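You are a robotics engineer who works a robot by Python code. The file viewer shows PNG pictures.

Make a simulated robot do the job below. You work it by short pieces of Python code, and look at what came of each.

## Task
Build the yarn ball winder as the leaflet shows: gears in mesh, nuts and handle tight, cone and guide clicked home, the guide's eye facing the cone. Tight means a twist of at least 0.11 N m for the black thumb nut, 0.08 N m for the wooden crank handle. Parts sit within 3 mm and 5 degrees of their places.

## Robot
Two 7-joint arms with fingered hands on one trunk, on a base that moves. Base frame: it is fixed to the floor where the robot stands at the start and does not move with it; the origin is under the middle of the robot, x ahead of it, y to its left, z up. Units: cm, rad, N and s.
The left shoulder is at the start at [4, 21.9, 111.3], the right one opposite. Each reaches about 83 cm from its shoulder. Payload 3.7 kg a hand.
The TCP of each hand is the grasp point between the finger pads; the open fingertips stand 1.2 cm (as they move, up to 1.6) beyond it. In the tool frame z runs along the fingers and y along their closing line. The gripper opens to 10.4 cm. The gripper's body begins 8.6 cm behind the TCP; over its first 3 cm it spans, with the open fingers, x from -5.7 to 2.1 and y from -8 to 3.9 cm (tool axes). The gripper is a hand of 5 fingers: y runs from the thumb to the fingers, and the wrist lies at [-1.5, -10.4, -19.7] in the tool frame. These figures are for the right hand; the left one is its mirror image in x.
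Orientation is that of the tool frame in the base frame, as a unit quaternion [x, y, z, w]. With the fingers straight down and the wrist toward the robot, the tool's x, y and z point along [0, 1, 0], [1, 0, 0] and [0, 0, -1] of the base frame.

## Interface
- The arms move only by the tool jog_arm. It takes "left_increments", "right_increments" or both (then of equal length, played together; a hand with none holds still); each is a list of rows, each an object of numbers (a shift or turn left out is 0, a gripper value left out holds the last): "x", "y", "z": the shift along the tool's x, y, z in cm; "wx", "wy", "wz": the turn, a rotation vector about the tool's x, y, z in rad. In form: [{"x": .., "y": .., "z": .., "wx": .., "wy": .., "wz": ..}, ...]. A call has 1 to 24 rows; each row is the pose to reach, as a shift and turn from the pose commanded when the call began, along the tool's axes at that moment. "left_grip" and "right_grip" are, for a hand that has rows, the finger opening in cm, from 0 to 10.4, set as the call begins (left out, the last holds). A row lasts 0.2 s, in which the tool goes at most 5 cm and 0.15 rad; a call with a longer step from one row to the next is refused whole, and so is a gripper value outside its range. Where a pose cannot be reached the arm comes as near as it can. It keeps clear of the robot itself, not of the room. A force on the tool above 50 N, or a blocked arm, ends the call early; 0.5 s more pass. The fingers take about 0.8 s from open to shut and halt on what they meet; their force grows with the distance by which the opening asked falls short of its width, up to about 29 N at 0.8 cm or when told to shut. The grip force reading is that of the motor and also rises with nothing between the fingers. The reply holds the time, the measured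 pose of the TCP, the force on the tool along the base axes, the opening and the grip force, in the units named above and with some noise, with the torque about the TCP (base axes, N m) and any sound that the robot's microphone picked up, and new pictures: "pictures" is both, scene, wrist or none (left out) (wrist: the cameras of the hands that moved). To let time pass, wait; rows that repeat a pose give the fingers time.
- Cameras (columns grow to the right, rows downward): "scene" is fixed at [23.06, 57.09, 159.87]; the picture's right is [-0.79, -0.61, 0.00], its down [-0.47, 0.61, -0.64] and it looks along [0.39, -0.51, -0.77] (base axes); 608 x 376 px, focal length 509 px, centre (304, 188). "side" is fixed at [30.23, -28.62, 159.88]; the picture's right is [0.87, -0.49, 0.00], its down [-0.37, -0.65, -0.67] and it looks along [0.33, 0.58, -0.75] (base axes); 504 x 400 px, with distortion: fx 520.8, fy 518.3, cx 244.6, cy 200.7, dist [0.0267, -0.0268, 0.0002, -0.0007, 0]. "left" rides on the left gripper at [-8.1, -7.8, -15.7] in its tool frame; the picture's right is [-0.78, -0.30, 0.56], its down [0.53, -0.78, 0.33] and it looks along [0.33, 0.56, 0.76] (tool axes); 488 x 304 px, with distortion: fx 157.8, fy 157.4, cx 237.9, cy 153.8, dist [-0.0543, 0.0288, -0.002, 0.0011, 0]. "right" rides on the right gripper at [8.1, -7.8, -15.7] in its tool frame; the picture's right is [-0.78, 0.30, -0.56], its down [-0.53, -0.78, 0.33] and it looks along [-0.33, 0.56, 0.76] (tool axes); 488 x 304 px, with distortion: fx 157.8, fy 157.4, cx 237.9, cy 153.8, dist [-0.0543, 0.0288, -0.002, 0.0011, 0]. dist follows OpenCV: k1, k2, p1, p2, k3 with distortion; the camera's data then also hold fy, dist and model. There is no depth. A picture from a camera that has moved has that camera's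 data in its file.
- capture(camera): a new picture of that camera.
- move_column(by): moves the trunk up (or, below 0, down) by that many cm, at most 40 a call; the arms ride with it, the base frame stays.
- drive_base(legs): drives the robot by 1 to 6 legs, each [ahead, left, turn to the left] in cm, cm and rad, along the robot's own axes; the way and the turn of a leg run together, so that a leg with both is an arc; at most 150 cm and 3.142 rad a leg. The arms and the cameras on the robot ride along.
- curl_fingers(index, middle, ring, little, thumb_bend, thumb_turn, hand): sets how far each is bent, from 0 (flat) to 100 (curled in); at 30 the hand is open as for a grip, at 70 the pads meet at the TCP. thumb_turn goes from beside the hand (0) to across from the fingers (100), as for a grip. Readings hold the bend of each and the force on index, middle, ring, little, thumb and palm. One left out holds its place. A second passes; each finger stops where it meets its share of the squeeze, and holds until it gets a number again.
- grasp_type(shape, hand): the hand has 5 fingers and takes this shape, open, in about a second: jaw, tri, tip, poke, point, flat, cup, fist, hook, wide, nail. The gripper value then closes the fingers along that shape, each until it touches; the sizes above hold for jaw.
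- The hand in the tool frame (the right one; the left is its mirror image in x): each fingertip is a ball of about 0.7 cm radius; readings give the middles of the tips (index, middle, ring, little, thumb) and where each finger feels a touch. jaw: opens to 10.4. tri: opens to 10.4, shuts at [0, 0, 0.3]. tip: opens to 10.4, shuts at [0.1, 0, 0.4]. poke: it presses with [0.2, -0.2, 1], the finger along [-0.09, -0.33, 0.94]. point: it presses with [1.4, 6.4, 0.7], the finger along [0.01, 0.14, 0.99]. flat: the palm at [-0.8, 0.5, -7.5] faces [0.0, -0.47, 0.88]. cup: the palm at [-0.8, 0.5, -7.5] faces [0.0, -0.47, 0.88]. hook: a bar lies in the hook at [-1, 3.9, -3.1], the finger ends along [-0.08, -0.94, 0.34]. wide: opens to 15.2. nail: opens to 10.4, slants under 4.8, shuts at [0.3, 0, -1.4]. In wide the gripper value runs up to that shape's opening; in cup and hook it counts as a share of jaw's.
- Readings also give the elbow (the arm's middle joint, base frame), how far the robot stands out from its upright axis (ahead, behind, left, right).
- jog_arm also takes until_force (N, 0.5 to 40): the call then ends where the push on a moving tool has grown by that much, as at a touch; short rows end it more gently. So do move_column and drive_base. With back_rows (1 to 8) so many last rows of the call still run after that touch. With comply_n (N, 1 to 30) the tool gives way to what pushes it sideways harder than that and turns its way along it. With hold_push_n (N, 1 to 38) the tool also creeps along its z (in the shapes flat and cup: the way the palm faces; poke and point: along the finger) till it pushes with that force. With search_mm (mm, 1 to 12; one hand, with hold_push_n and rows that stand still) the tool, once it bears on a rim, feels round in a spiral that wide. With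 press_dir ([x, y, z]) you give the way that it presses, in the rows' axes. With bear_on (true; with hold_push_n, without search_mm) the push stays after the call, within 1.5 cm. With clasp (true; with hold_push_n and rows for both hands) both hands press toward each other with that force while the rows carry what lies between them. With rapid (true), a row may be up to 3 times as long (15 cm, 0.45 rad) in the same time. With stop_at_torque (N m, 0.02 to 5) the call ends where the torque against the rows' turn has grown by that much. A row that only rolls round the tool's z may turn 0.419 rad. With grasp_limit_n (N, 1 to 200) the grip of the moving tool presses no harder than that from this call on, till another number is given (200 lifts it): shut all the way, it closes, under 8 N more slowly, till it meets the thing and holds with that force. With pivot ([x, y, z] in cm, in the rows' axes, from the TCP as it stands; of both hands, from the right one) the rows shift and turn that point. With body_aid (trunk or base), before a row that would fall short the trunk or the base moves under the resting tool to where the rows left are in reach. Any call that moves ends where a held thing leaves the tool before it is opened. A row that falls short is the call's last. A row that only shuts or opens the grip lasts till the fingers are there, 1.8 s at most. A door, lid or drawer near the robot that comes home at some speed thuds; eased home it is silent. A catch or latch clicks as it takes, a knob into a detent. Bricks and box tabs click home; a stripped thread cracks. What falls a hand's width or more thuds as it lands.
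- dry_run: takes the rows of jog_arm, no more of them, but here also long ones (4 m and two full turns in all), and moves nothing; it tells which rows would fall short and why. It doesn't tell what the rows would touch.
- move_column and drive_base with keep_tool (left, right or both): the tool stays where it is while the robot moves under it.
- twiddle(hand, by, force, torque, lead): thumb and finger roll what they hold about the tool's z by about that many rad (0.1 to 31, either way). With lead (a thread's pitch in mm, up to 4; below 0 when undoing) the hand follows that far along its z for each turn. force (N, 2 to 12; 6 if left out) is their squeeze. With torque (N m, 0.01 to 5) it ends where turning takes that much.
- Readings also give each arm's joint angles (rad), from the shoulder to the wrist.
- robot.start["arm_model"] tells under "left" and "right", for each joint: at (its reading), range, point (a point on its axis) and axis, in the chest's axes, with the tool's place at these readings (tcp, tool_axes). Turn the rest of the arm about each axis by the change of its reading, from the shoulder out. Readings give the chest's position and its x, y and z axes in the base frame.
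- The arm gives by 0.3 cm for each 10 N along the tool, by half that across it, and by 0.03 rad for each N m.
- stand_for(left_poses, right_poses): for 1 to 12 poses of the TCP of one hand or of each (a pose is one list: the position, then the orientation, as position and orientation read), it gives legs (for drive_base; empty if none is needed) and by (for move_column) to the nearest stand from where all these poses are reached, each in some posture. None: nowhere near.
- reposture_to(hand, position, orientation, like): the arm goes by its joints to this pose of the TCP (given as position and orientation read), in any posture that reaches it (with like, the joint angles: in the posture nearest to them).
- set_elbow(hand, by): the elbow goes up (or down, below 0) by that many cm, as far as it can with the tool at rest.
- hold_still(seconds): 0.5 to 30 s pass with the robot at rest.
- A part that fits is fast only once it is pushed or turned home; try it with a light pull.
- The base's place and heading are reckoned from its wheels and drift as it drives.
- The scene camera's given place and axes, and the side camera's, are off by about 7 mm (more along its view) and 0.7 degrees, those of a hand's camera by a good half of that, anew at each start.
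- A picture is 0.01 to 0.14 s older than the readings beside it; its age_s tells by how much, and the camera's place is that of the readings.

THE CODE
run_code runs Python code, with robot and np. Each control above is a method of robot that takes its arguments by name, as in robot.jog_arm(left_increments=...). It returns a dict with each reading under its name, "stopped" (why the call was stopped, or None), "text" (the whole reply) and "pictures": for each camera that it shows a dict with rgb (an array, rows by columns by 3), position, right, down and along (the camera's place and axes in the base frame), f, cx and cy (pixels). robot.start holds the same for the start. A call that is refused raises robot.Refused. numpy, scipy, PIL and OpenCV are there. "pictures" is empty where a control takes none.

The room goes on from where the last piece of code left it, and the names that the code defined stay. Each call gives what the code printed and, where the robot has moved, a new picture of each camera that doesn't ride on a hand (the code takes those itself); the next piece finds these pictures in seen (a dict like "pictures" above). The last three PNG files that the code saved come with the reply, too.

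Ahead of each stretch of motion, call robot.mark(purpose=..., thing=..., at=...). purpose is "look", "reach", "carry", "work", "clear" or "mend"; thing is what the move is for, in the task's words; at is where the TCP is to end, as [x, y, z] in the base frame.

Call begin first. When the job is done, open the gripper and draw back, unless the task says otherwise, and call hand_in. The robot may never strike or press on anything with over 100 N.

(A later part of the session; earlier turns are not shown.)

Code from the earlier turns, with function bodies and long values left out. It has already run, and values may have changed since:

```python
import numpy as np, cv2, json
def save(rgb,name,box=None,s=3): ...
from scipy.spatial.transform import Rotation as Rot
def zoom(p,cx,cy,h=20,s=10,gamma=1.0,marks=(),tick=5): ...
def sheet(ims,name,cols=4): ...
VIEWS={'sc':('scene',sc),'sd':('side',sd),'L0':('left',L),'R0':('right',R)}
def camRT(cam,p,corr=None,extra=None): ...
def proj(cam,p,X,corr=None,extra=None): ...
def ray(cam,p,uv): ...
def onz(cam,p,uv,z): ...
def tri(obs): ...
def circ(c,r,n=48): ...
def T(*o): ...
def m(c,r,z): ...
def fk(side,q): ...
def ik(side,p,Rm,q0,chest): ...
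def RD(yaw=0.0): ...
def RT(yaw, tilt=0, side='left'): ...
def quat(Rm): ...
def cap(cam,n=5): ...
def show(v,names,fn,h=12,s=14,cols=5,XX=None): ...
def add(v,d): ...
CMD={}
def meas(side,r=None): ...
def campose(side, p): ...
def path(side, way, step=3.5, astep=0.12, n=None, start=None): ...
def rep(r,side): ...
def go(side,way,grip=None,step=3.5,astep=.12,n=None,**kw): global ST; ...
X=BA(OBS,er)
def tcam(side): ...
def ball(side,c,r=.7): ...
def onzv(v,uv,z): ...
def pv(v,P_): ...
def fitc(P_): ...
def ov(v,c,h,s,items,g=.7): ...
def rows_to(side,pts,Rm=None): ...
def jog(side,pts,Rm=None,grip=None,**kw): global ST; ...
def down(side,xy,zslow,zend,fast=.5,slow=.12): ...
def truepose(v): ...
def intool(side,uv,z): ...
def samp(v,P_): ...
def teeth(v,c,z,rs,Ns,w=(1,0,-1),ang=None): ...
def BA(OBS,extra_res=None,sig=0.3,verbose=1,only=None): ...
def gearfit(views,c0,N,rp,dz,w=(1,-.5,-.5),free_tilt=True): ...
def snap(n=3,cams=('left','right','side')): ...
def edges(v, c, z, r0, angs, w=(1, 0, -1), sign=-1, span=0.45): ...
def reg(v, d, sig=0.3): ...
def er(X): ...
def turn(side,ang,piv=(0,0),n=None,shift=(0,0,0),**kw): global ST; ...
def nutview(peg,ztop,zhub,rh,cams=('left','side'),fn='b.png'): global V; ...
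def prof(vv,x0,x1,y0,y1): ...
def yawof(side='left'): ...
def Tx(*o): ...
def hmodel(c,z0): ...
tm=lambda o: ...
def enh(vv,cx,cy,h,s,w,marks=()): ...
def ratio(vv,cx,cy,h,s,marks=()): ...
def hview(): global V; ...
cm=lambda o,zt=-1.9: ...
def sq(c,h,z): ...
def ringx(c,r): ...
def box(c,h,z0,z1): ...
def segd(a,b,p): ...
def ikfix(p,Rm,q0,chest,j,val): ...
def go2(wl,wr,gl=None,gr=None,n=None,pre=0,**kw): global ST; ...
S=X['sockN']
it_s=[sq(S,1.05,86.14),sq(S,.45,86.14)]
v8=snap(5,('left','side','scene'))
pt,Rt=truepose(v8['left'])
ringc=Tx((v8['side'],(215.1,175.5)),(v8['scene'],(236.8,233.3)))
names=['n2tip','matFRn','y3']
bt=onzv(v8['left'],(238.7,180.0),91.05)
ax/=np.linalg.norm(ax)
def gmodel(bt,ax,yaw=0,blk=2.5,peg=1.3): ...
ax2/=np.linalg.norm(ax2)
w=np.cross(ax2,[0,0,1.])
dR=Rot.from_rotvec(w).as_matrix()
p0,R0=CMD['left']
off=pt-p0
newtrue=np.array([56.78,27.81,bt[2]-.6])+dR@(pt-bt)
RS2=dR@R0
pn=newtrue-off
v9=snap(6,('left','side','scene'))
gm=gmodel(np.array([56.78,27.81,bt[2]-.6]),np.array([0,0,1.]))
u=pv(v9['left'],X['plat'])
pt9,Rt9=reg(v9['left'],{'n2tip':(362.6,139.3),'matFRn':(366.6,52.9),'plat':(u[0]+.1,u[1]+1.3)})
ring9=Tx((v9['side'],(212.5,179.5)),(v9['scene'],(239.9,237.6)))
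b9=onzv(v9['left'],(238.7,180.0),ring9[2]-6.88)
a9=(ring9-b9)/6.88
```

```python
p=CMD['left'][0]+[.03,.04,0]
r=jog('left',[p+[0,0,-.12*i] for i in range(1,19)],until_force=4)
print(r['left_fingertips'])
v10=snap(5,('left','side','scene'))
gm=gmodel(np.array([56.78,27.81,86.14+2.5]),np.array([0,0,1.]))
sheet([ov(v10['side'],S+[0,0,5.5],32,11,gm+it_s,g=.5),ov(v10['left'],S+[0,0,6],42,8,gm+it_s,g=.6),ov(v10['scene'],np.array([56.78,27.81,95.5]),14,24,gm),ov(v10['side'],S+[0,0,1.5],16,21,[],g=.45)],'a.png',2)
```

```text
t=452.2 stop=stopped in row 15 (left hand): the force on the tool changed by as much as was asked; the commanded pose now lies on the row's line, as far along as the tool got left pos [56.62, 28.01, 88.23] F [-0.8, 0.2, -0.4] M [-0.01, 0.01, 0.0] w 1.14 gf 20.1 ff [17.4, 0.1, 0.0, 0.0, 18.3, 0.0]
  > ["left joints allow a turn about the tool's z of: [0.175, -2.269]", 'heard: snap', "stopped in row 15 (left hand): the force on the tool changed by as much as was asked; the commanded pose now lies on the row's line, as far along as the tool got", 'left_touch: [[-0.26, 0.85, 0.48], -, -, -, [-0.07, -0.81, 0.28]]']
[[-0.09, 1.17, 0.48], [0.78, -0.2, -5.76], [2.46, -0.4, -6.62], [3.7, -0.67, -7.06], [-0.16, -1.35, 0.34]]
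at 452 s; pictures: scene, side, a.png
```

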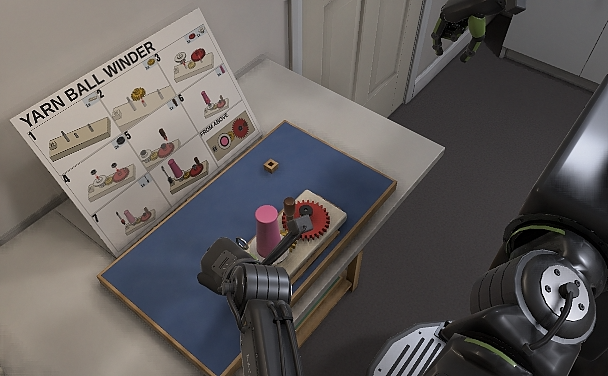

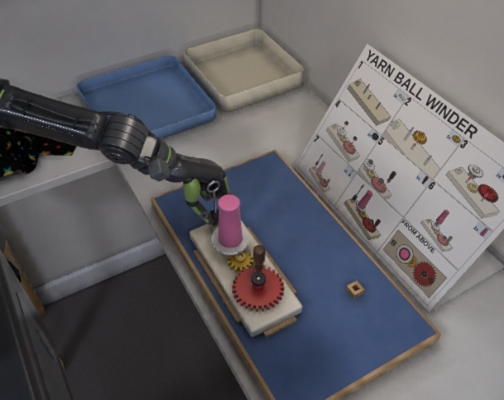

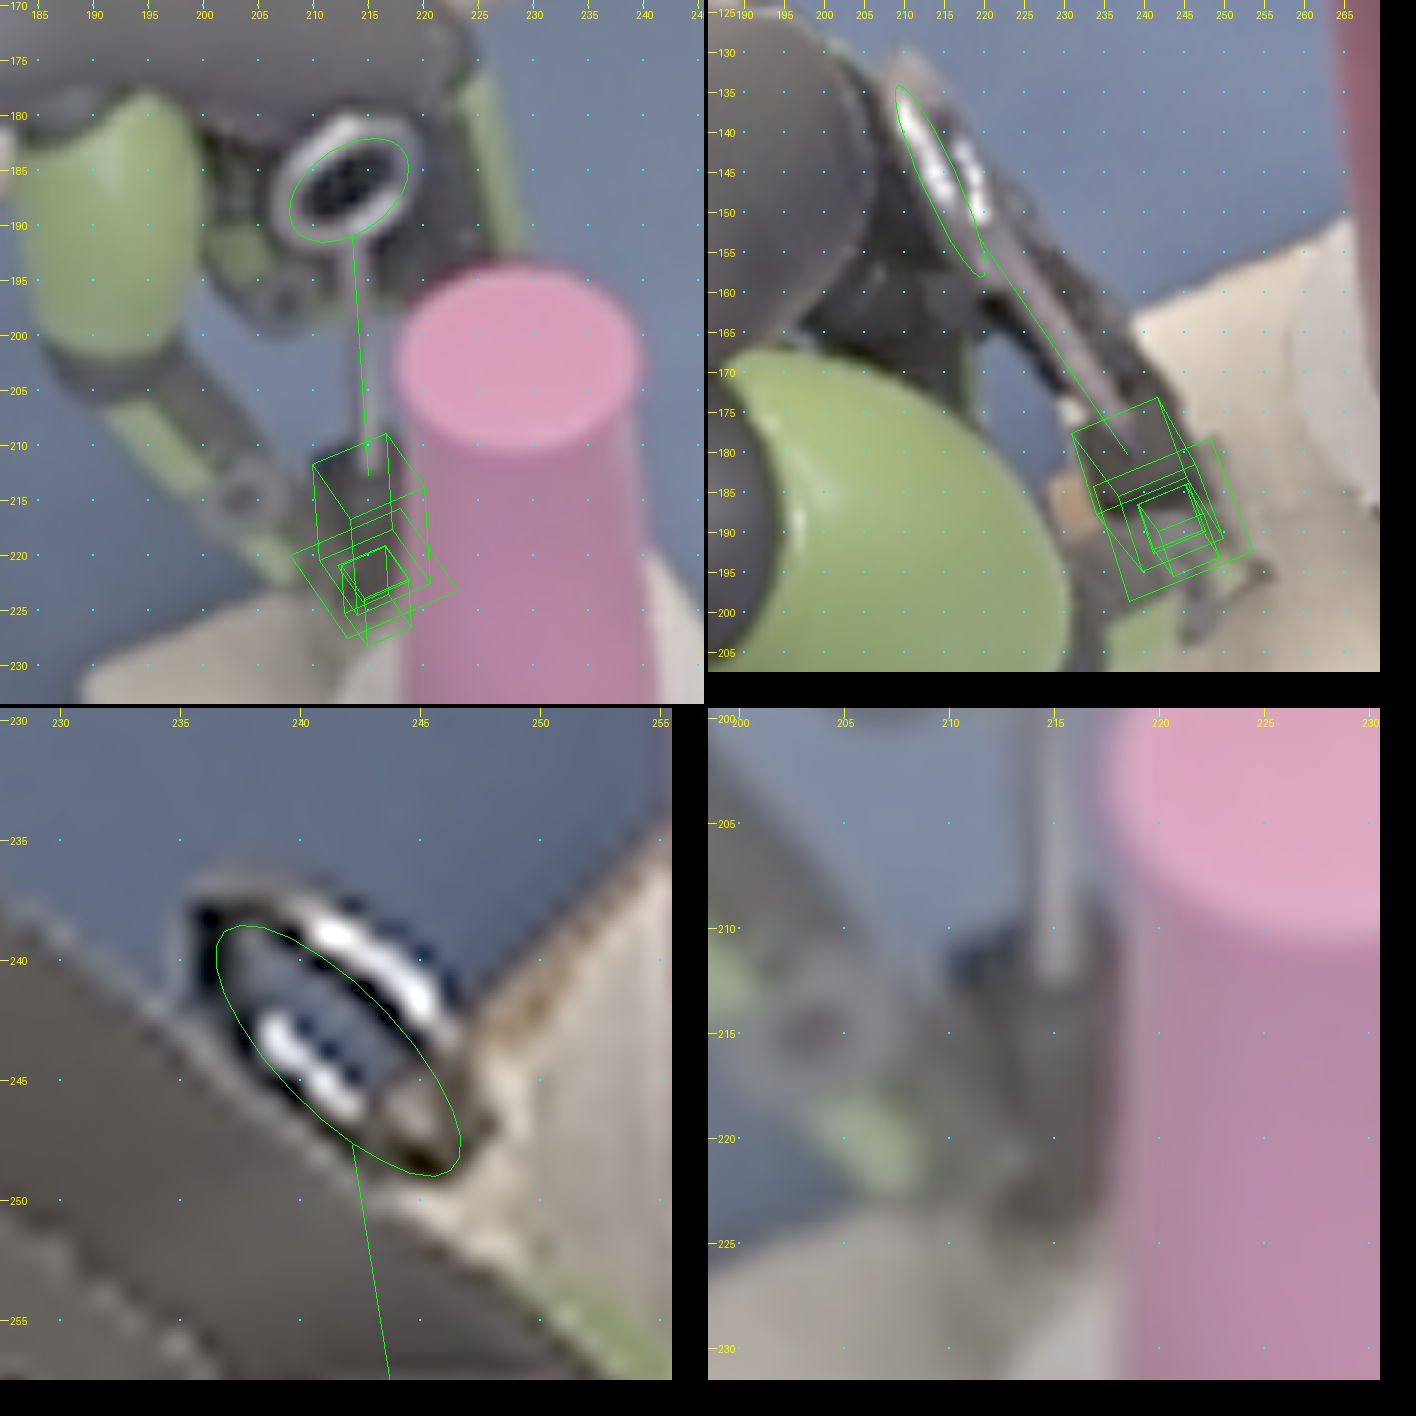

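```python
robot.mark(purpose='work',thing='guide',at=[56.66,28.03,88.0])
p=CMD['left'][0].copy()+[.04,.02,0]
r=jog('left',[p+[0,0,-.06*i] for i in range(1,11)],until_force=8)
z0=CMD['left'][0][2]
r=jog('left',[[p[0],p[1],z0+.06*i] for i in range(1,7)]+[[p[0],p[1],z0+.36]]*3,until_force=4.5)
v11=snap(5,('left','side','scene'))
sheet([ov(v11['side'],S+[0,0,5.5],32,11,gm+it_s,g=.5),ov(v11['scene'],np.array([56.78,27.81,95.5]),14,24,gm)],'a.png',2)
```

```text
t=454.7 stop=stopped in row 10 (left hand): the force on the tool changed by as much as was asked; the commanded pose now lies on the row's line, as far along as the tool got left pos [56.6, 28.15, 88.11] F [-2.2, -0.8, 1.8] M [-0.02, 0.0, -0.04] w 1.13 gf 20.0 ff [17.6, 0.0, 0.1, 0.0, 19.8, 0.0]
  > ["left joints allow a turn about the tool's z of: [0.175, -2.618]", "stopped in row 10 (left hand): the force on the tool changed by as much as was asked; the commanded pose now lies on the row's line, as far along as the tool got", 'left_touch: [[-0.21, 0.79, 0.39], -, -, -, [-0.08, -0.77, 0.34]]']
t=456.4 stop=stopped in row 6 (left hand): the force on the tool changed by as much as was asked; the commanded pose now lies on the row's line, as far along as the tool got left pos [56.62, 28.12, 88.16] F [-1.2, -0.4, -2.1] M [-0.03, 0.02, -0.02] w 1.06 gf 20.0 ff [17.3, 0.0, 0.0, 0.1, 18.9, 0.0]
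  > ["left joints allow a turn about the tool's z of: [0.175, -2.269]", "stopped in row 6 (left hand): the force on the tool changed by as much as was asked; the commanded pose now lies on the row's line, as far along as the tool got", 'left_touch: [[-0.19, 0.82, 0.35], -, -, -, [-0.17, -0.74, 0.28]]']
at 456 s; pictures: scene, side, a.png
```

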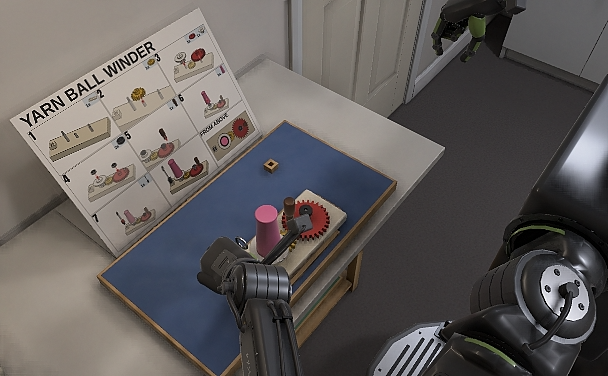

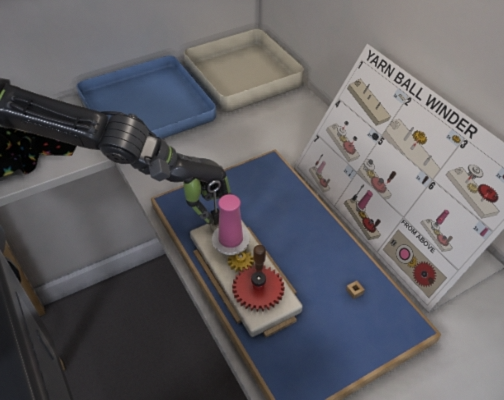

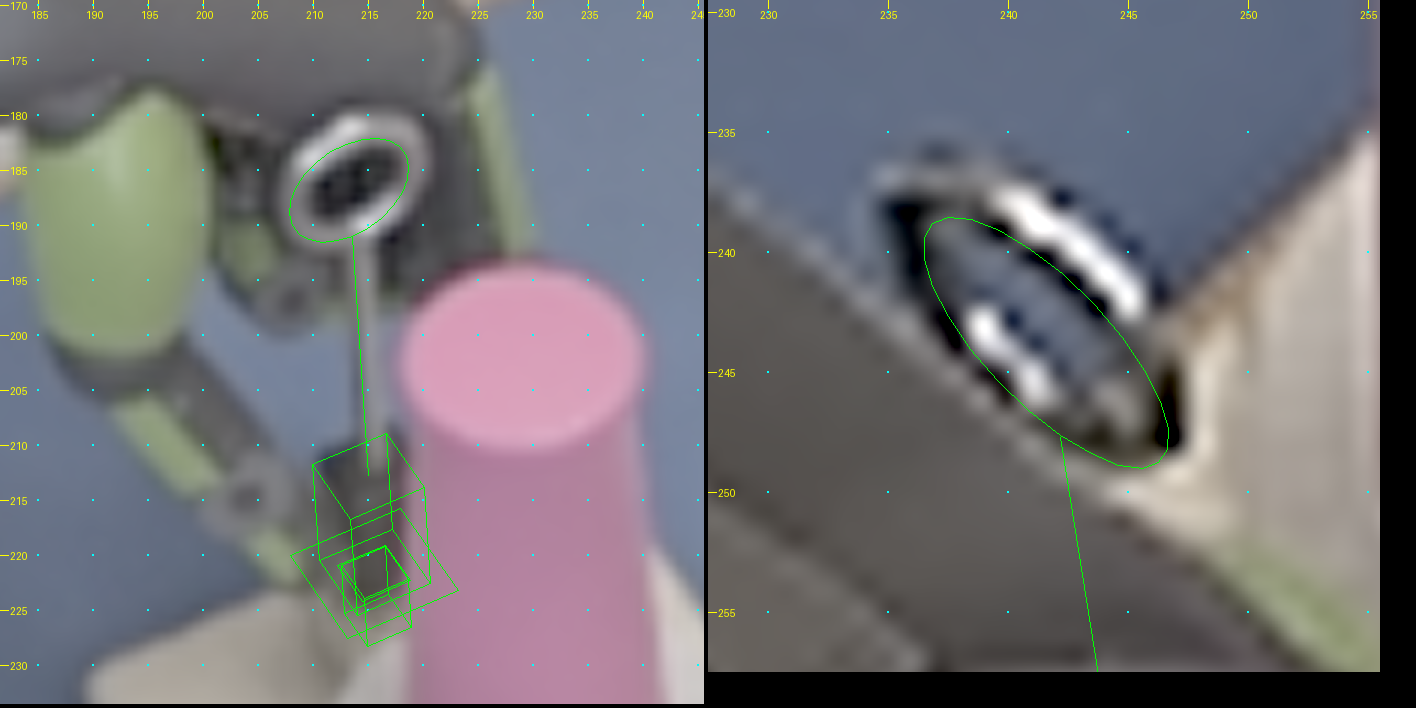

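```python
robot.mark(purpose='clear',thing='guide',at=[50,42,104])
p,Rc=CMD['left'];z=Rc[:,2];print(z)
way=[(p-5*z+[0,.5,0],Rc),(p-10*z+[0,2,0],Rc),([50,42,104],RT(.1,.2))]
rows,end=path('left',way,step=2.5)
rows=[dict(x=0,y=0,z=0)]*3+rows
d=robot.dry_run(left_increments=rows)['text'];print(len(rows),d)
if d.startswith('every'):
    r=robot.jog_arm(left_increments=rows,left_grip=5,grasp_limit_n=200);ST=r;CMD['left']=end;rep(r,'left')
v12=snap(6,('left','side','scene','right'))
c=np.array([56.7,19,89])
sheet([ov(v12['side'],c,85,5,[],g=.8),ov(v12['scene'],c,85,5,[],g=.8)],'a.png',2)
save(VIEWS[v12['left']][1]['rgb'],'b.png',None,3)
```

```text
[ 0.05811508 -0.34118136 -0.9381993 ]
16 every row is in reach
left fingertips at the last pose, as now bent (base frame): [[51.3, 41.9, 103.7], [49.7, 43.8, 109.6], [49.3, 45.6, 110.0], [49.0, 46.9, 110.2], [48.8, 41.6, 103.8]]
t=461.0 stop=None left pos [50.11, 42.03, 104.25] F [0.4, -0.6, 0.2] M [0.01, 0.0, 0.02] w 4.98 gf 0.0 ff [0.0, 0.0, 0.0, 0.0, 0.1, 0.0]
  > ["left joints allow a turn about the tool's z of: [2.269, -2.269]"]
at 461 s; pictures: scene, side, a.png, b.png
```

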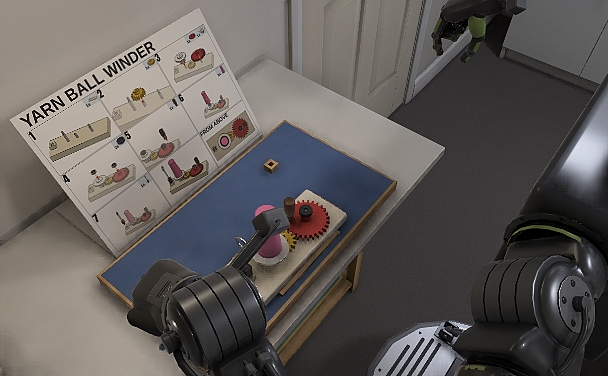

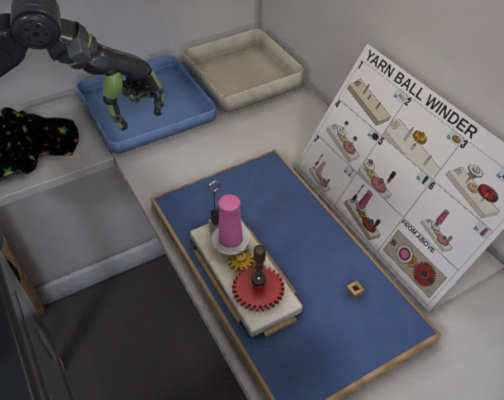

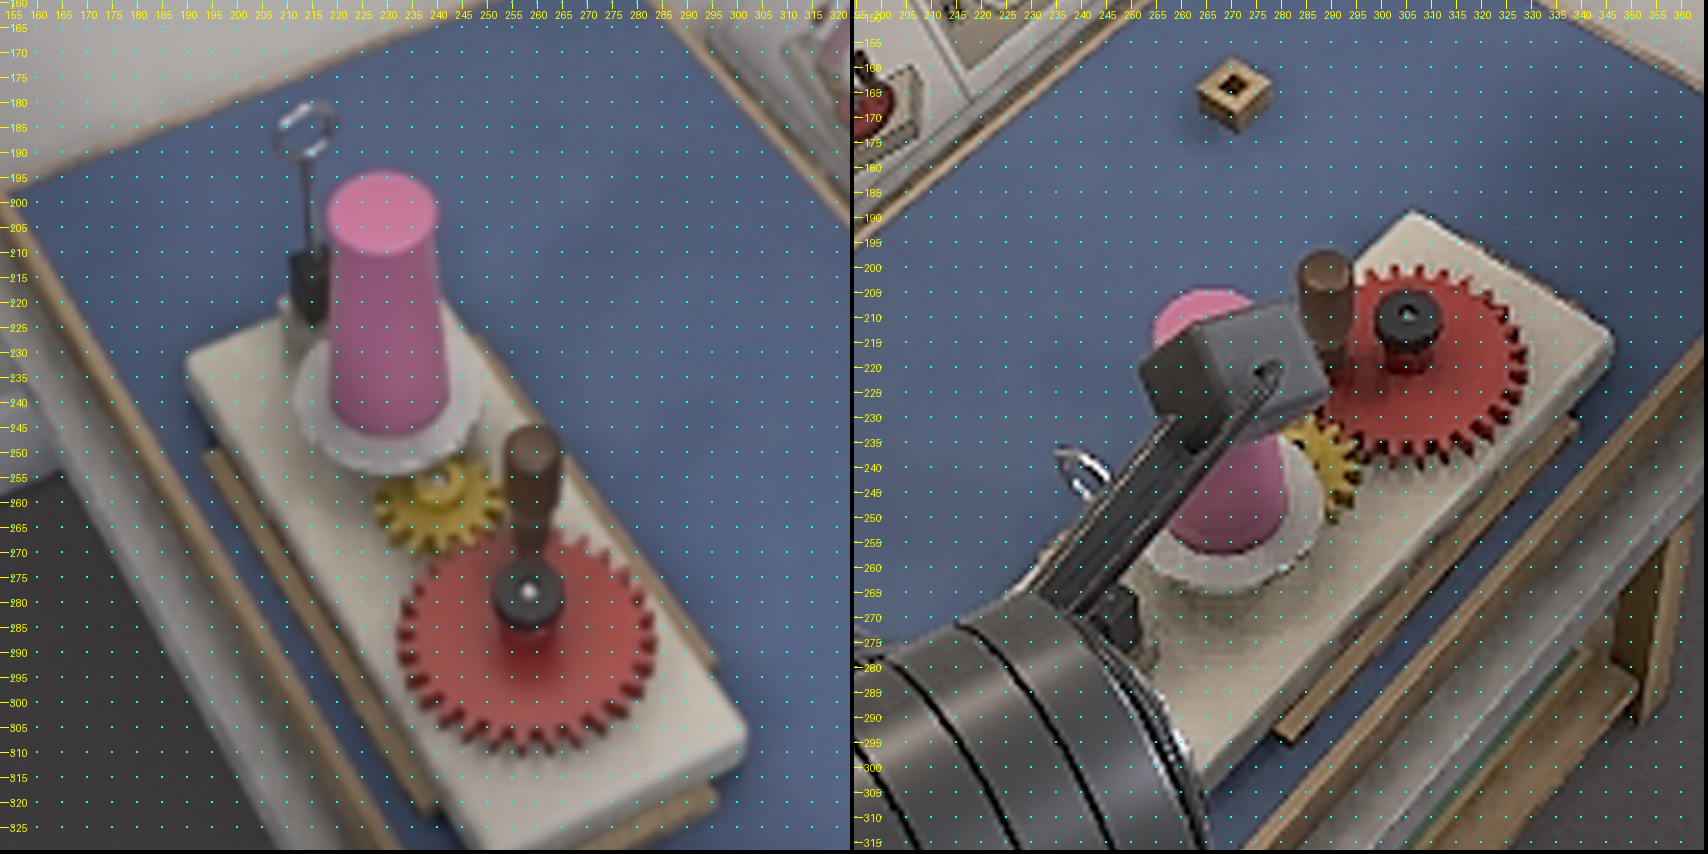

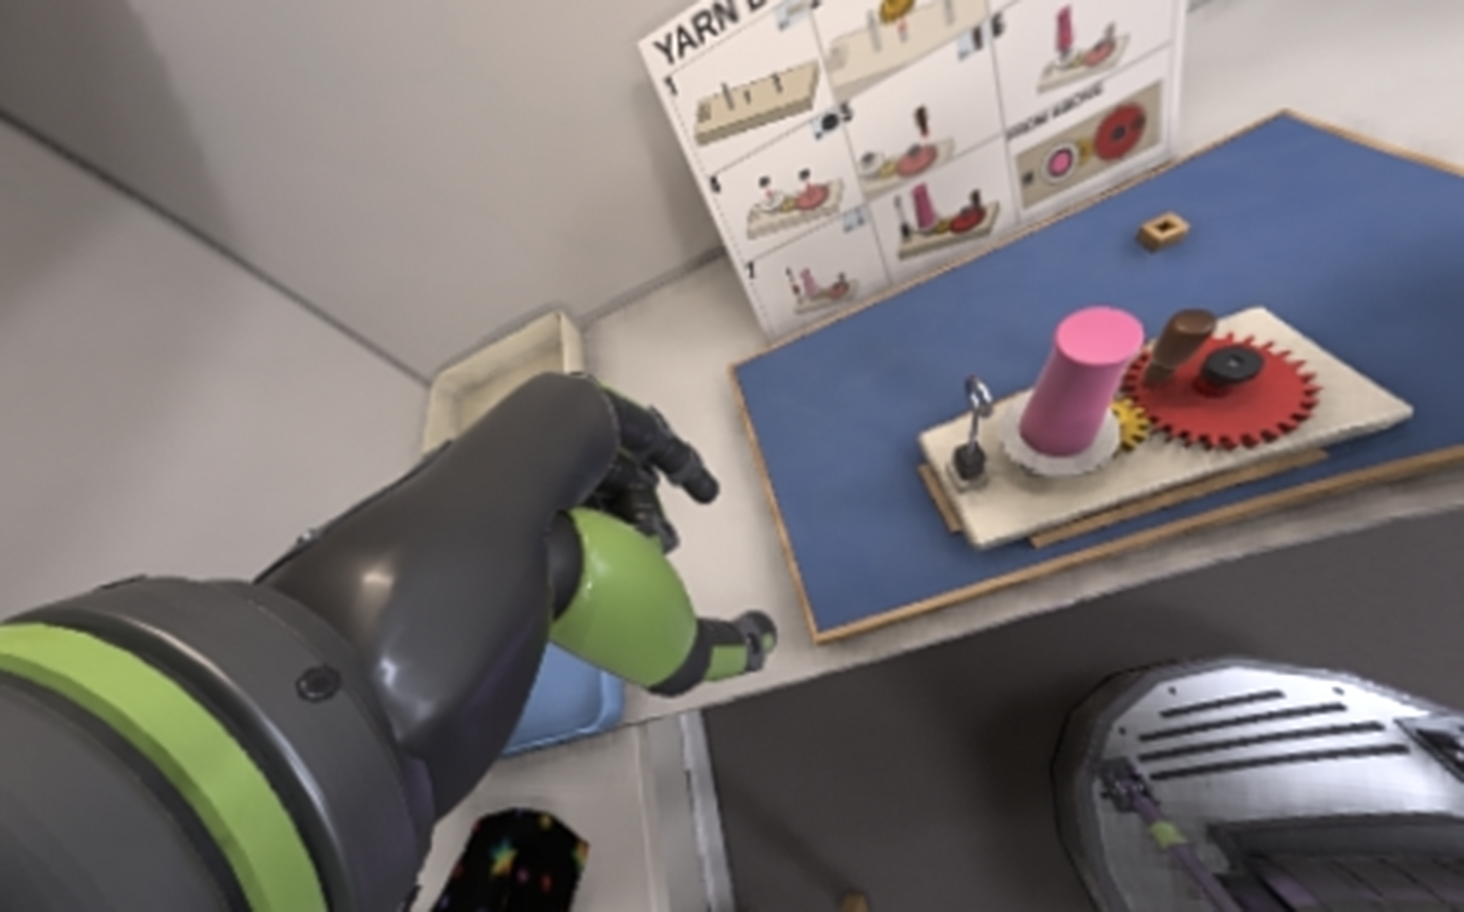

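```python
Ls=VIEWS[v12['scene']][1];Sd=VIEWS[v12['side']][1];Lf=VIEWS[v12['left']][1]
sheet([zoom(Ls,187,170,28,12,1,tick=10),zoom(Ls,230,138,28,12,1,tick=10),zoom(Lf,325,143,24,14,.7,tick=10),zoom(Lf,385,130,56,6,.8,tick=10)],'a.png',2)
rc=Tx((v12['side'],(213.5,185.7)),(v12['scene'],(241.0,242.3)))
print('ring lean deg',np.degrees(np.hypot(*(rc[:2]-np.array([56.85,27.8])))/(rc[2]-86.14)))
```

```text
tri [56.85 27.79 95.81] [[0.1, -0.1], [0.1, 0.1]]
ring lean deg 0.06093174989324309
at 461 s; pictures: a.png
```

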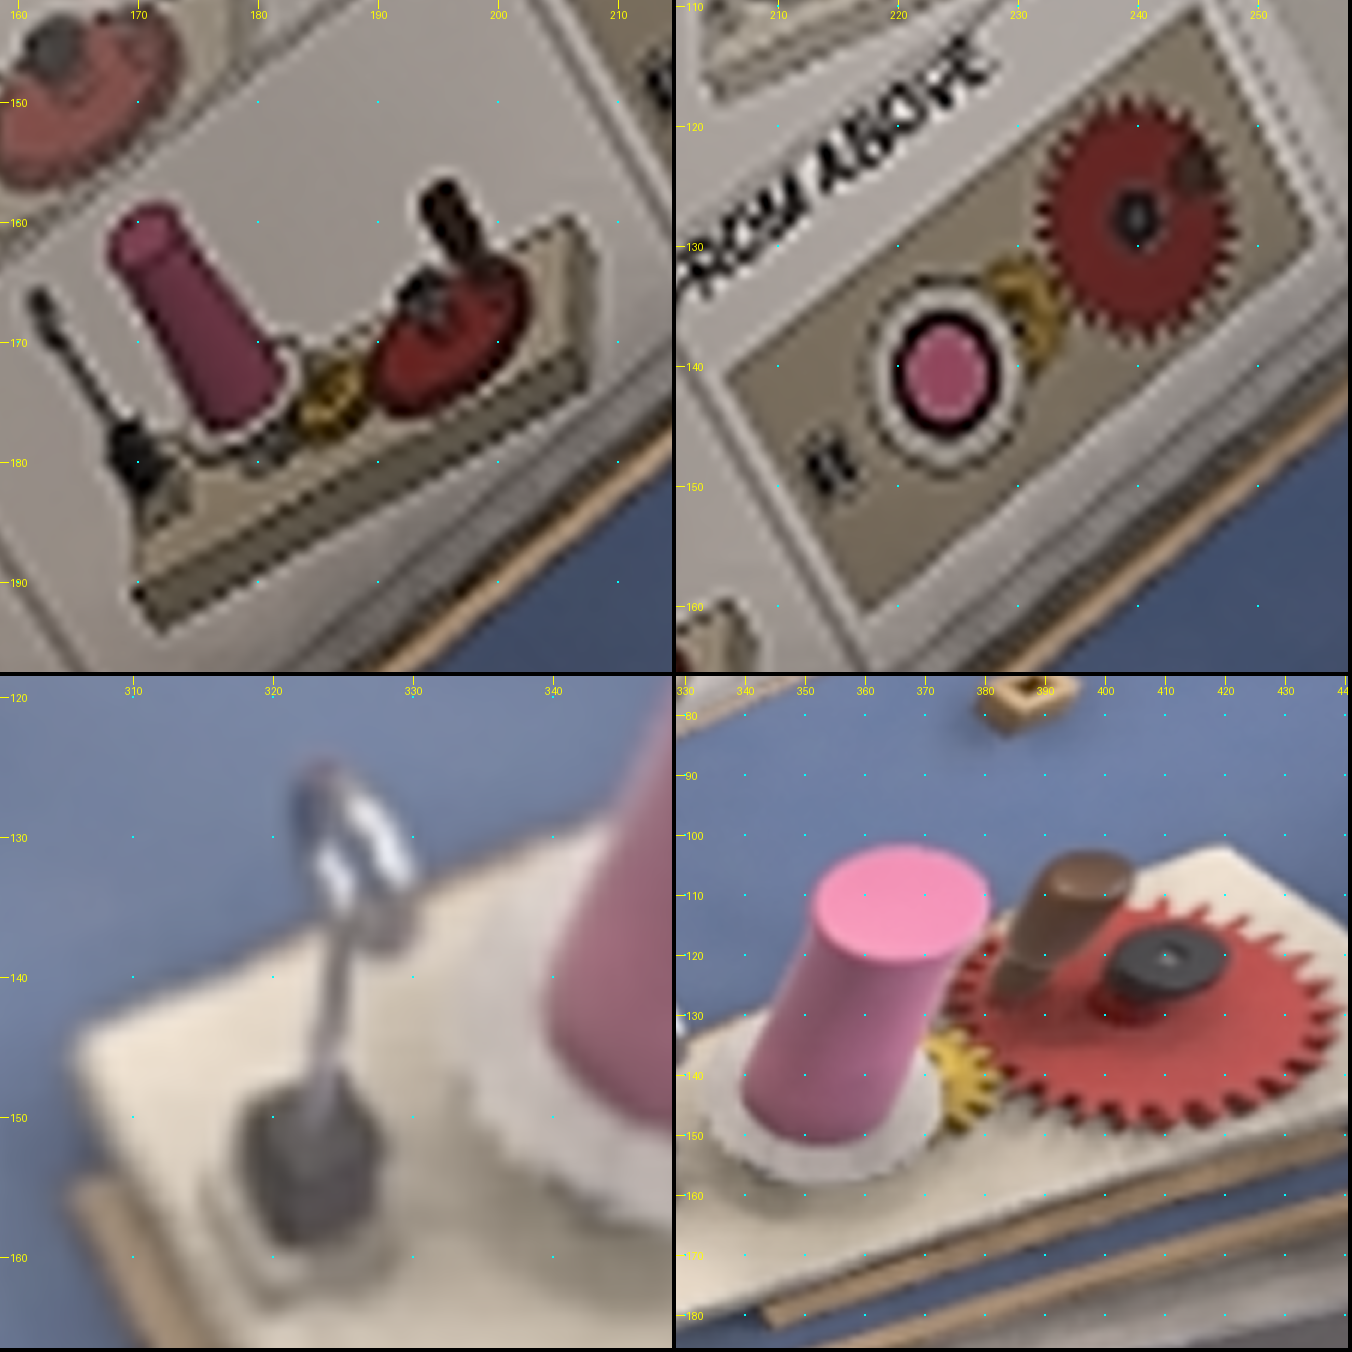

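Request:
hand_in()

```text
Handed in.
```

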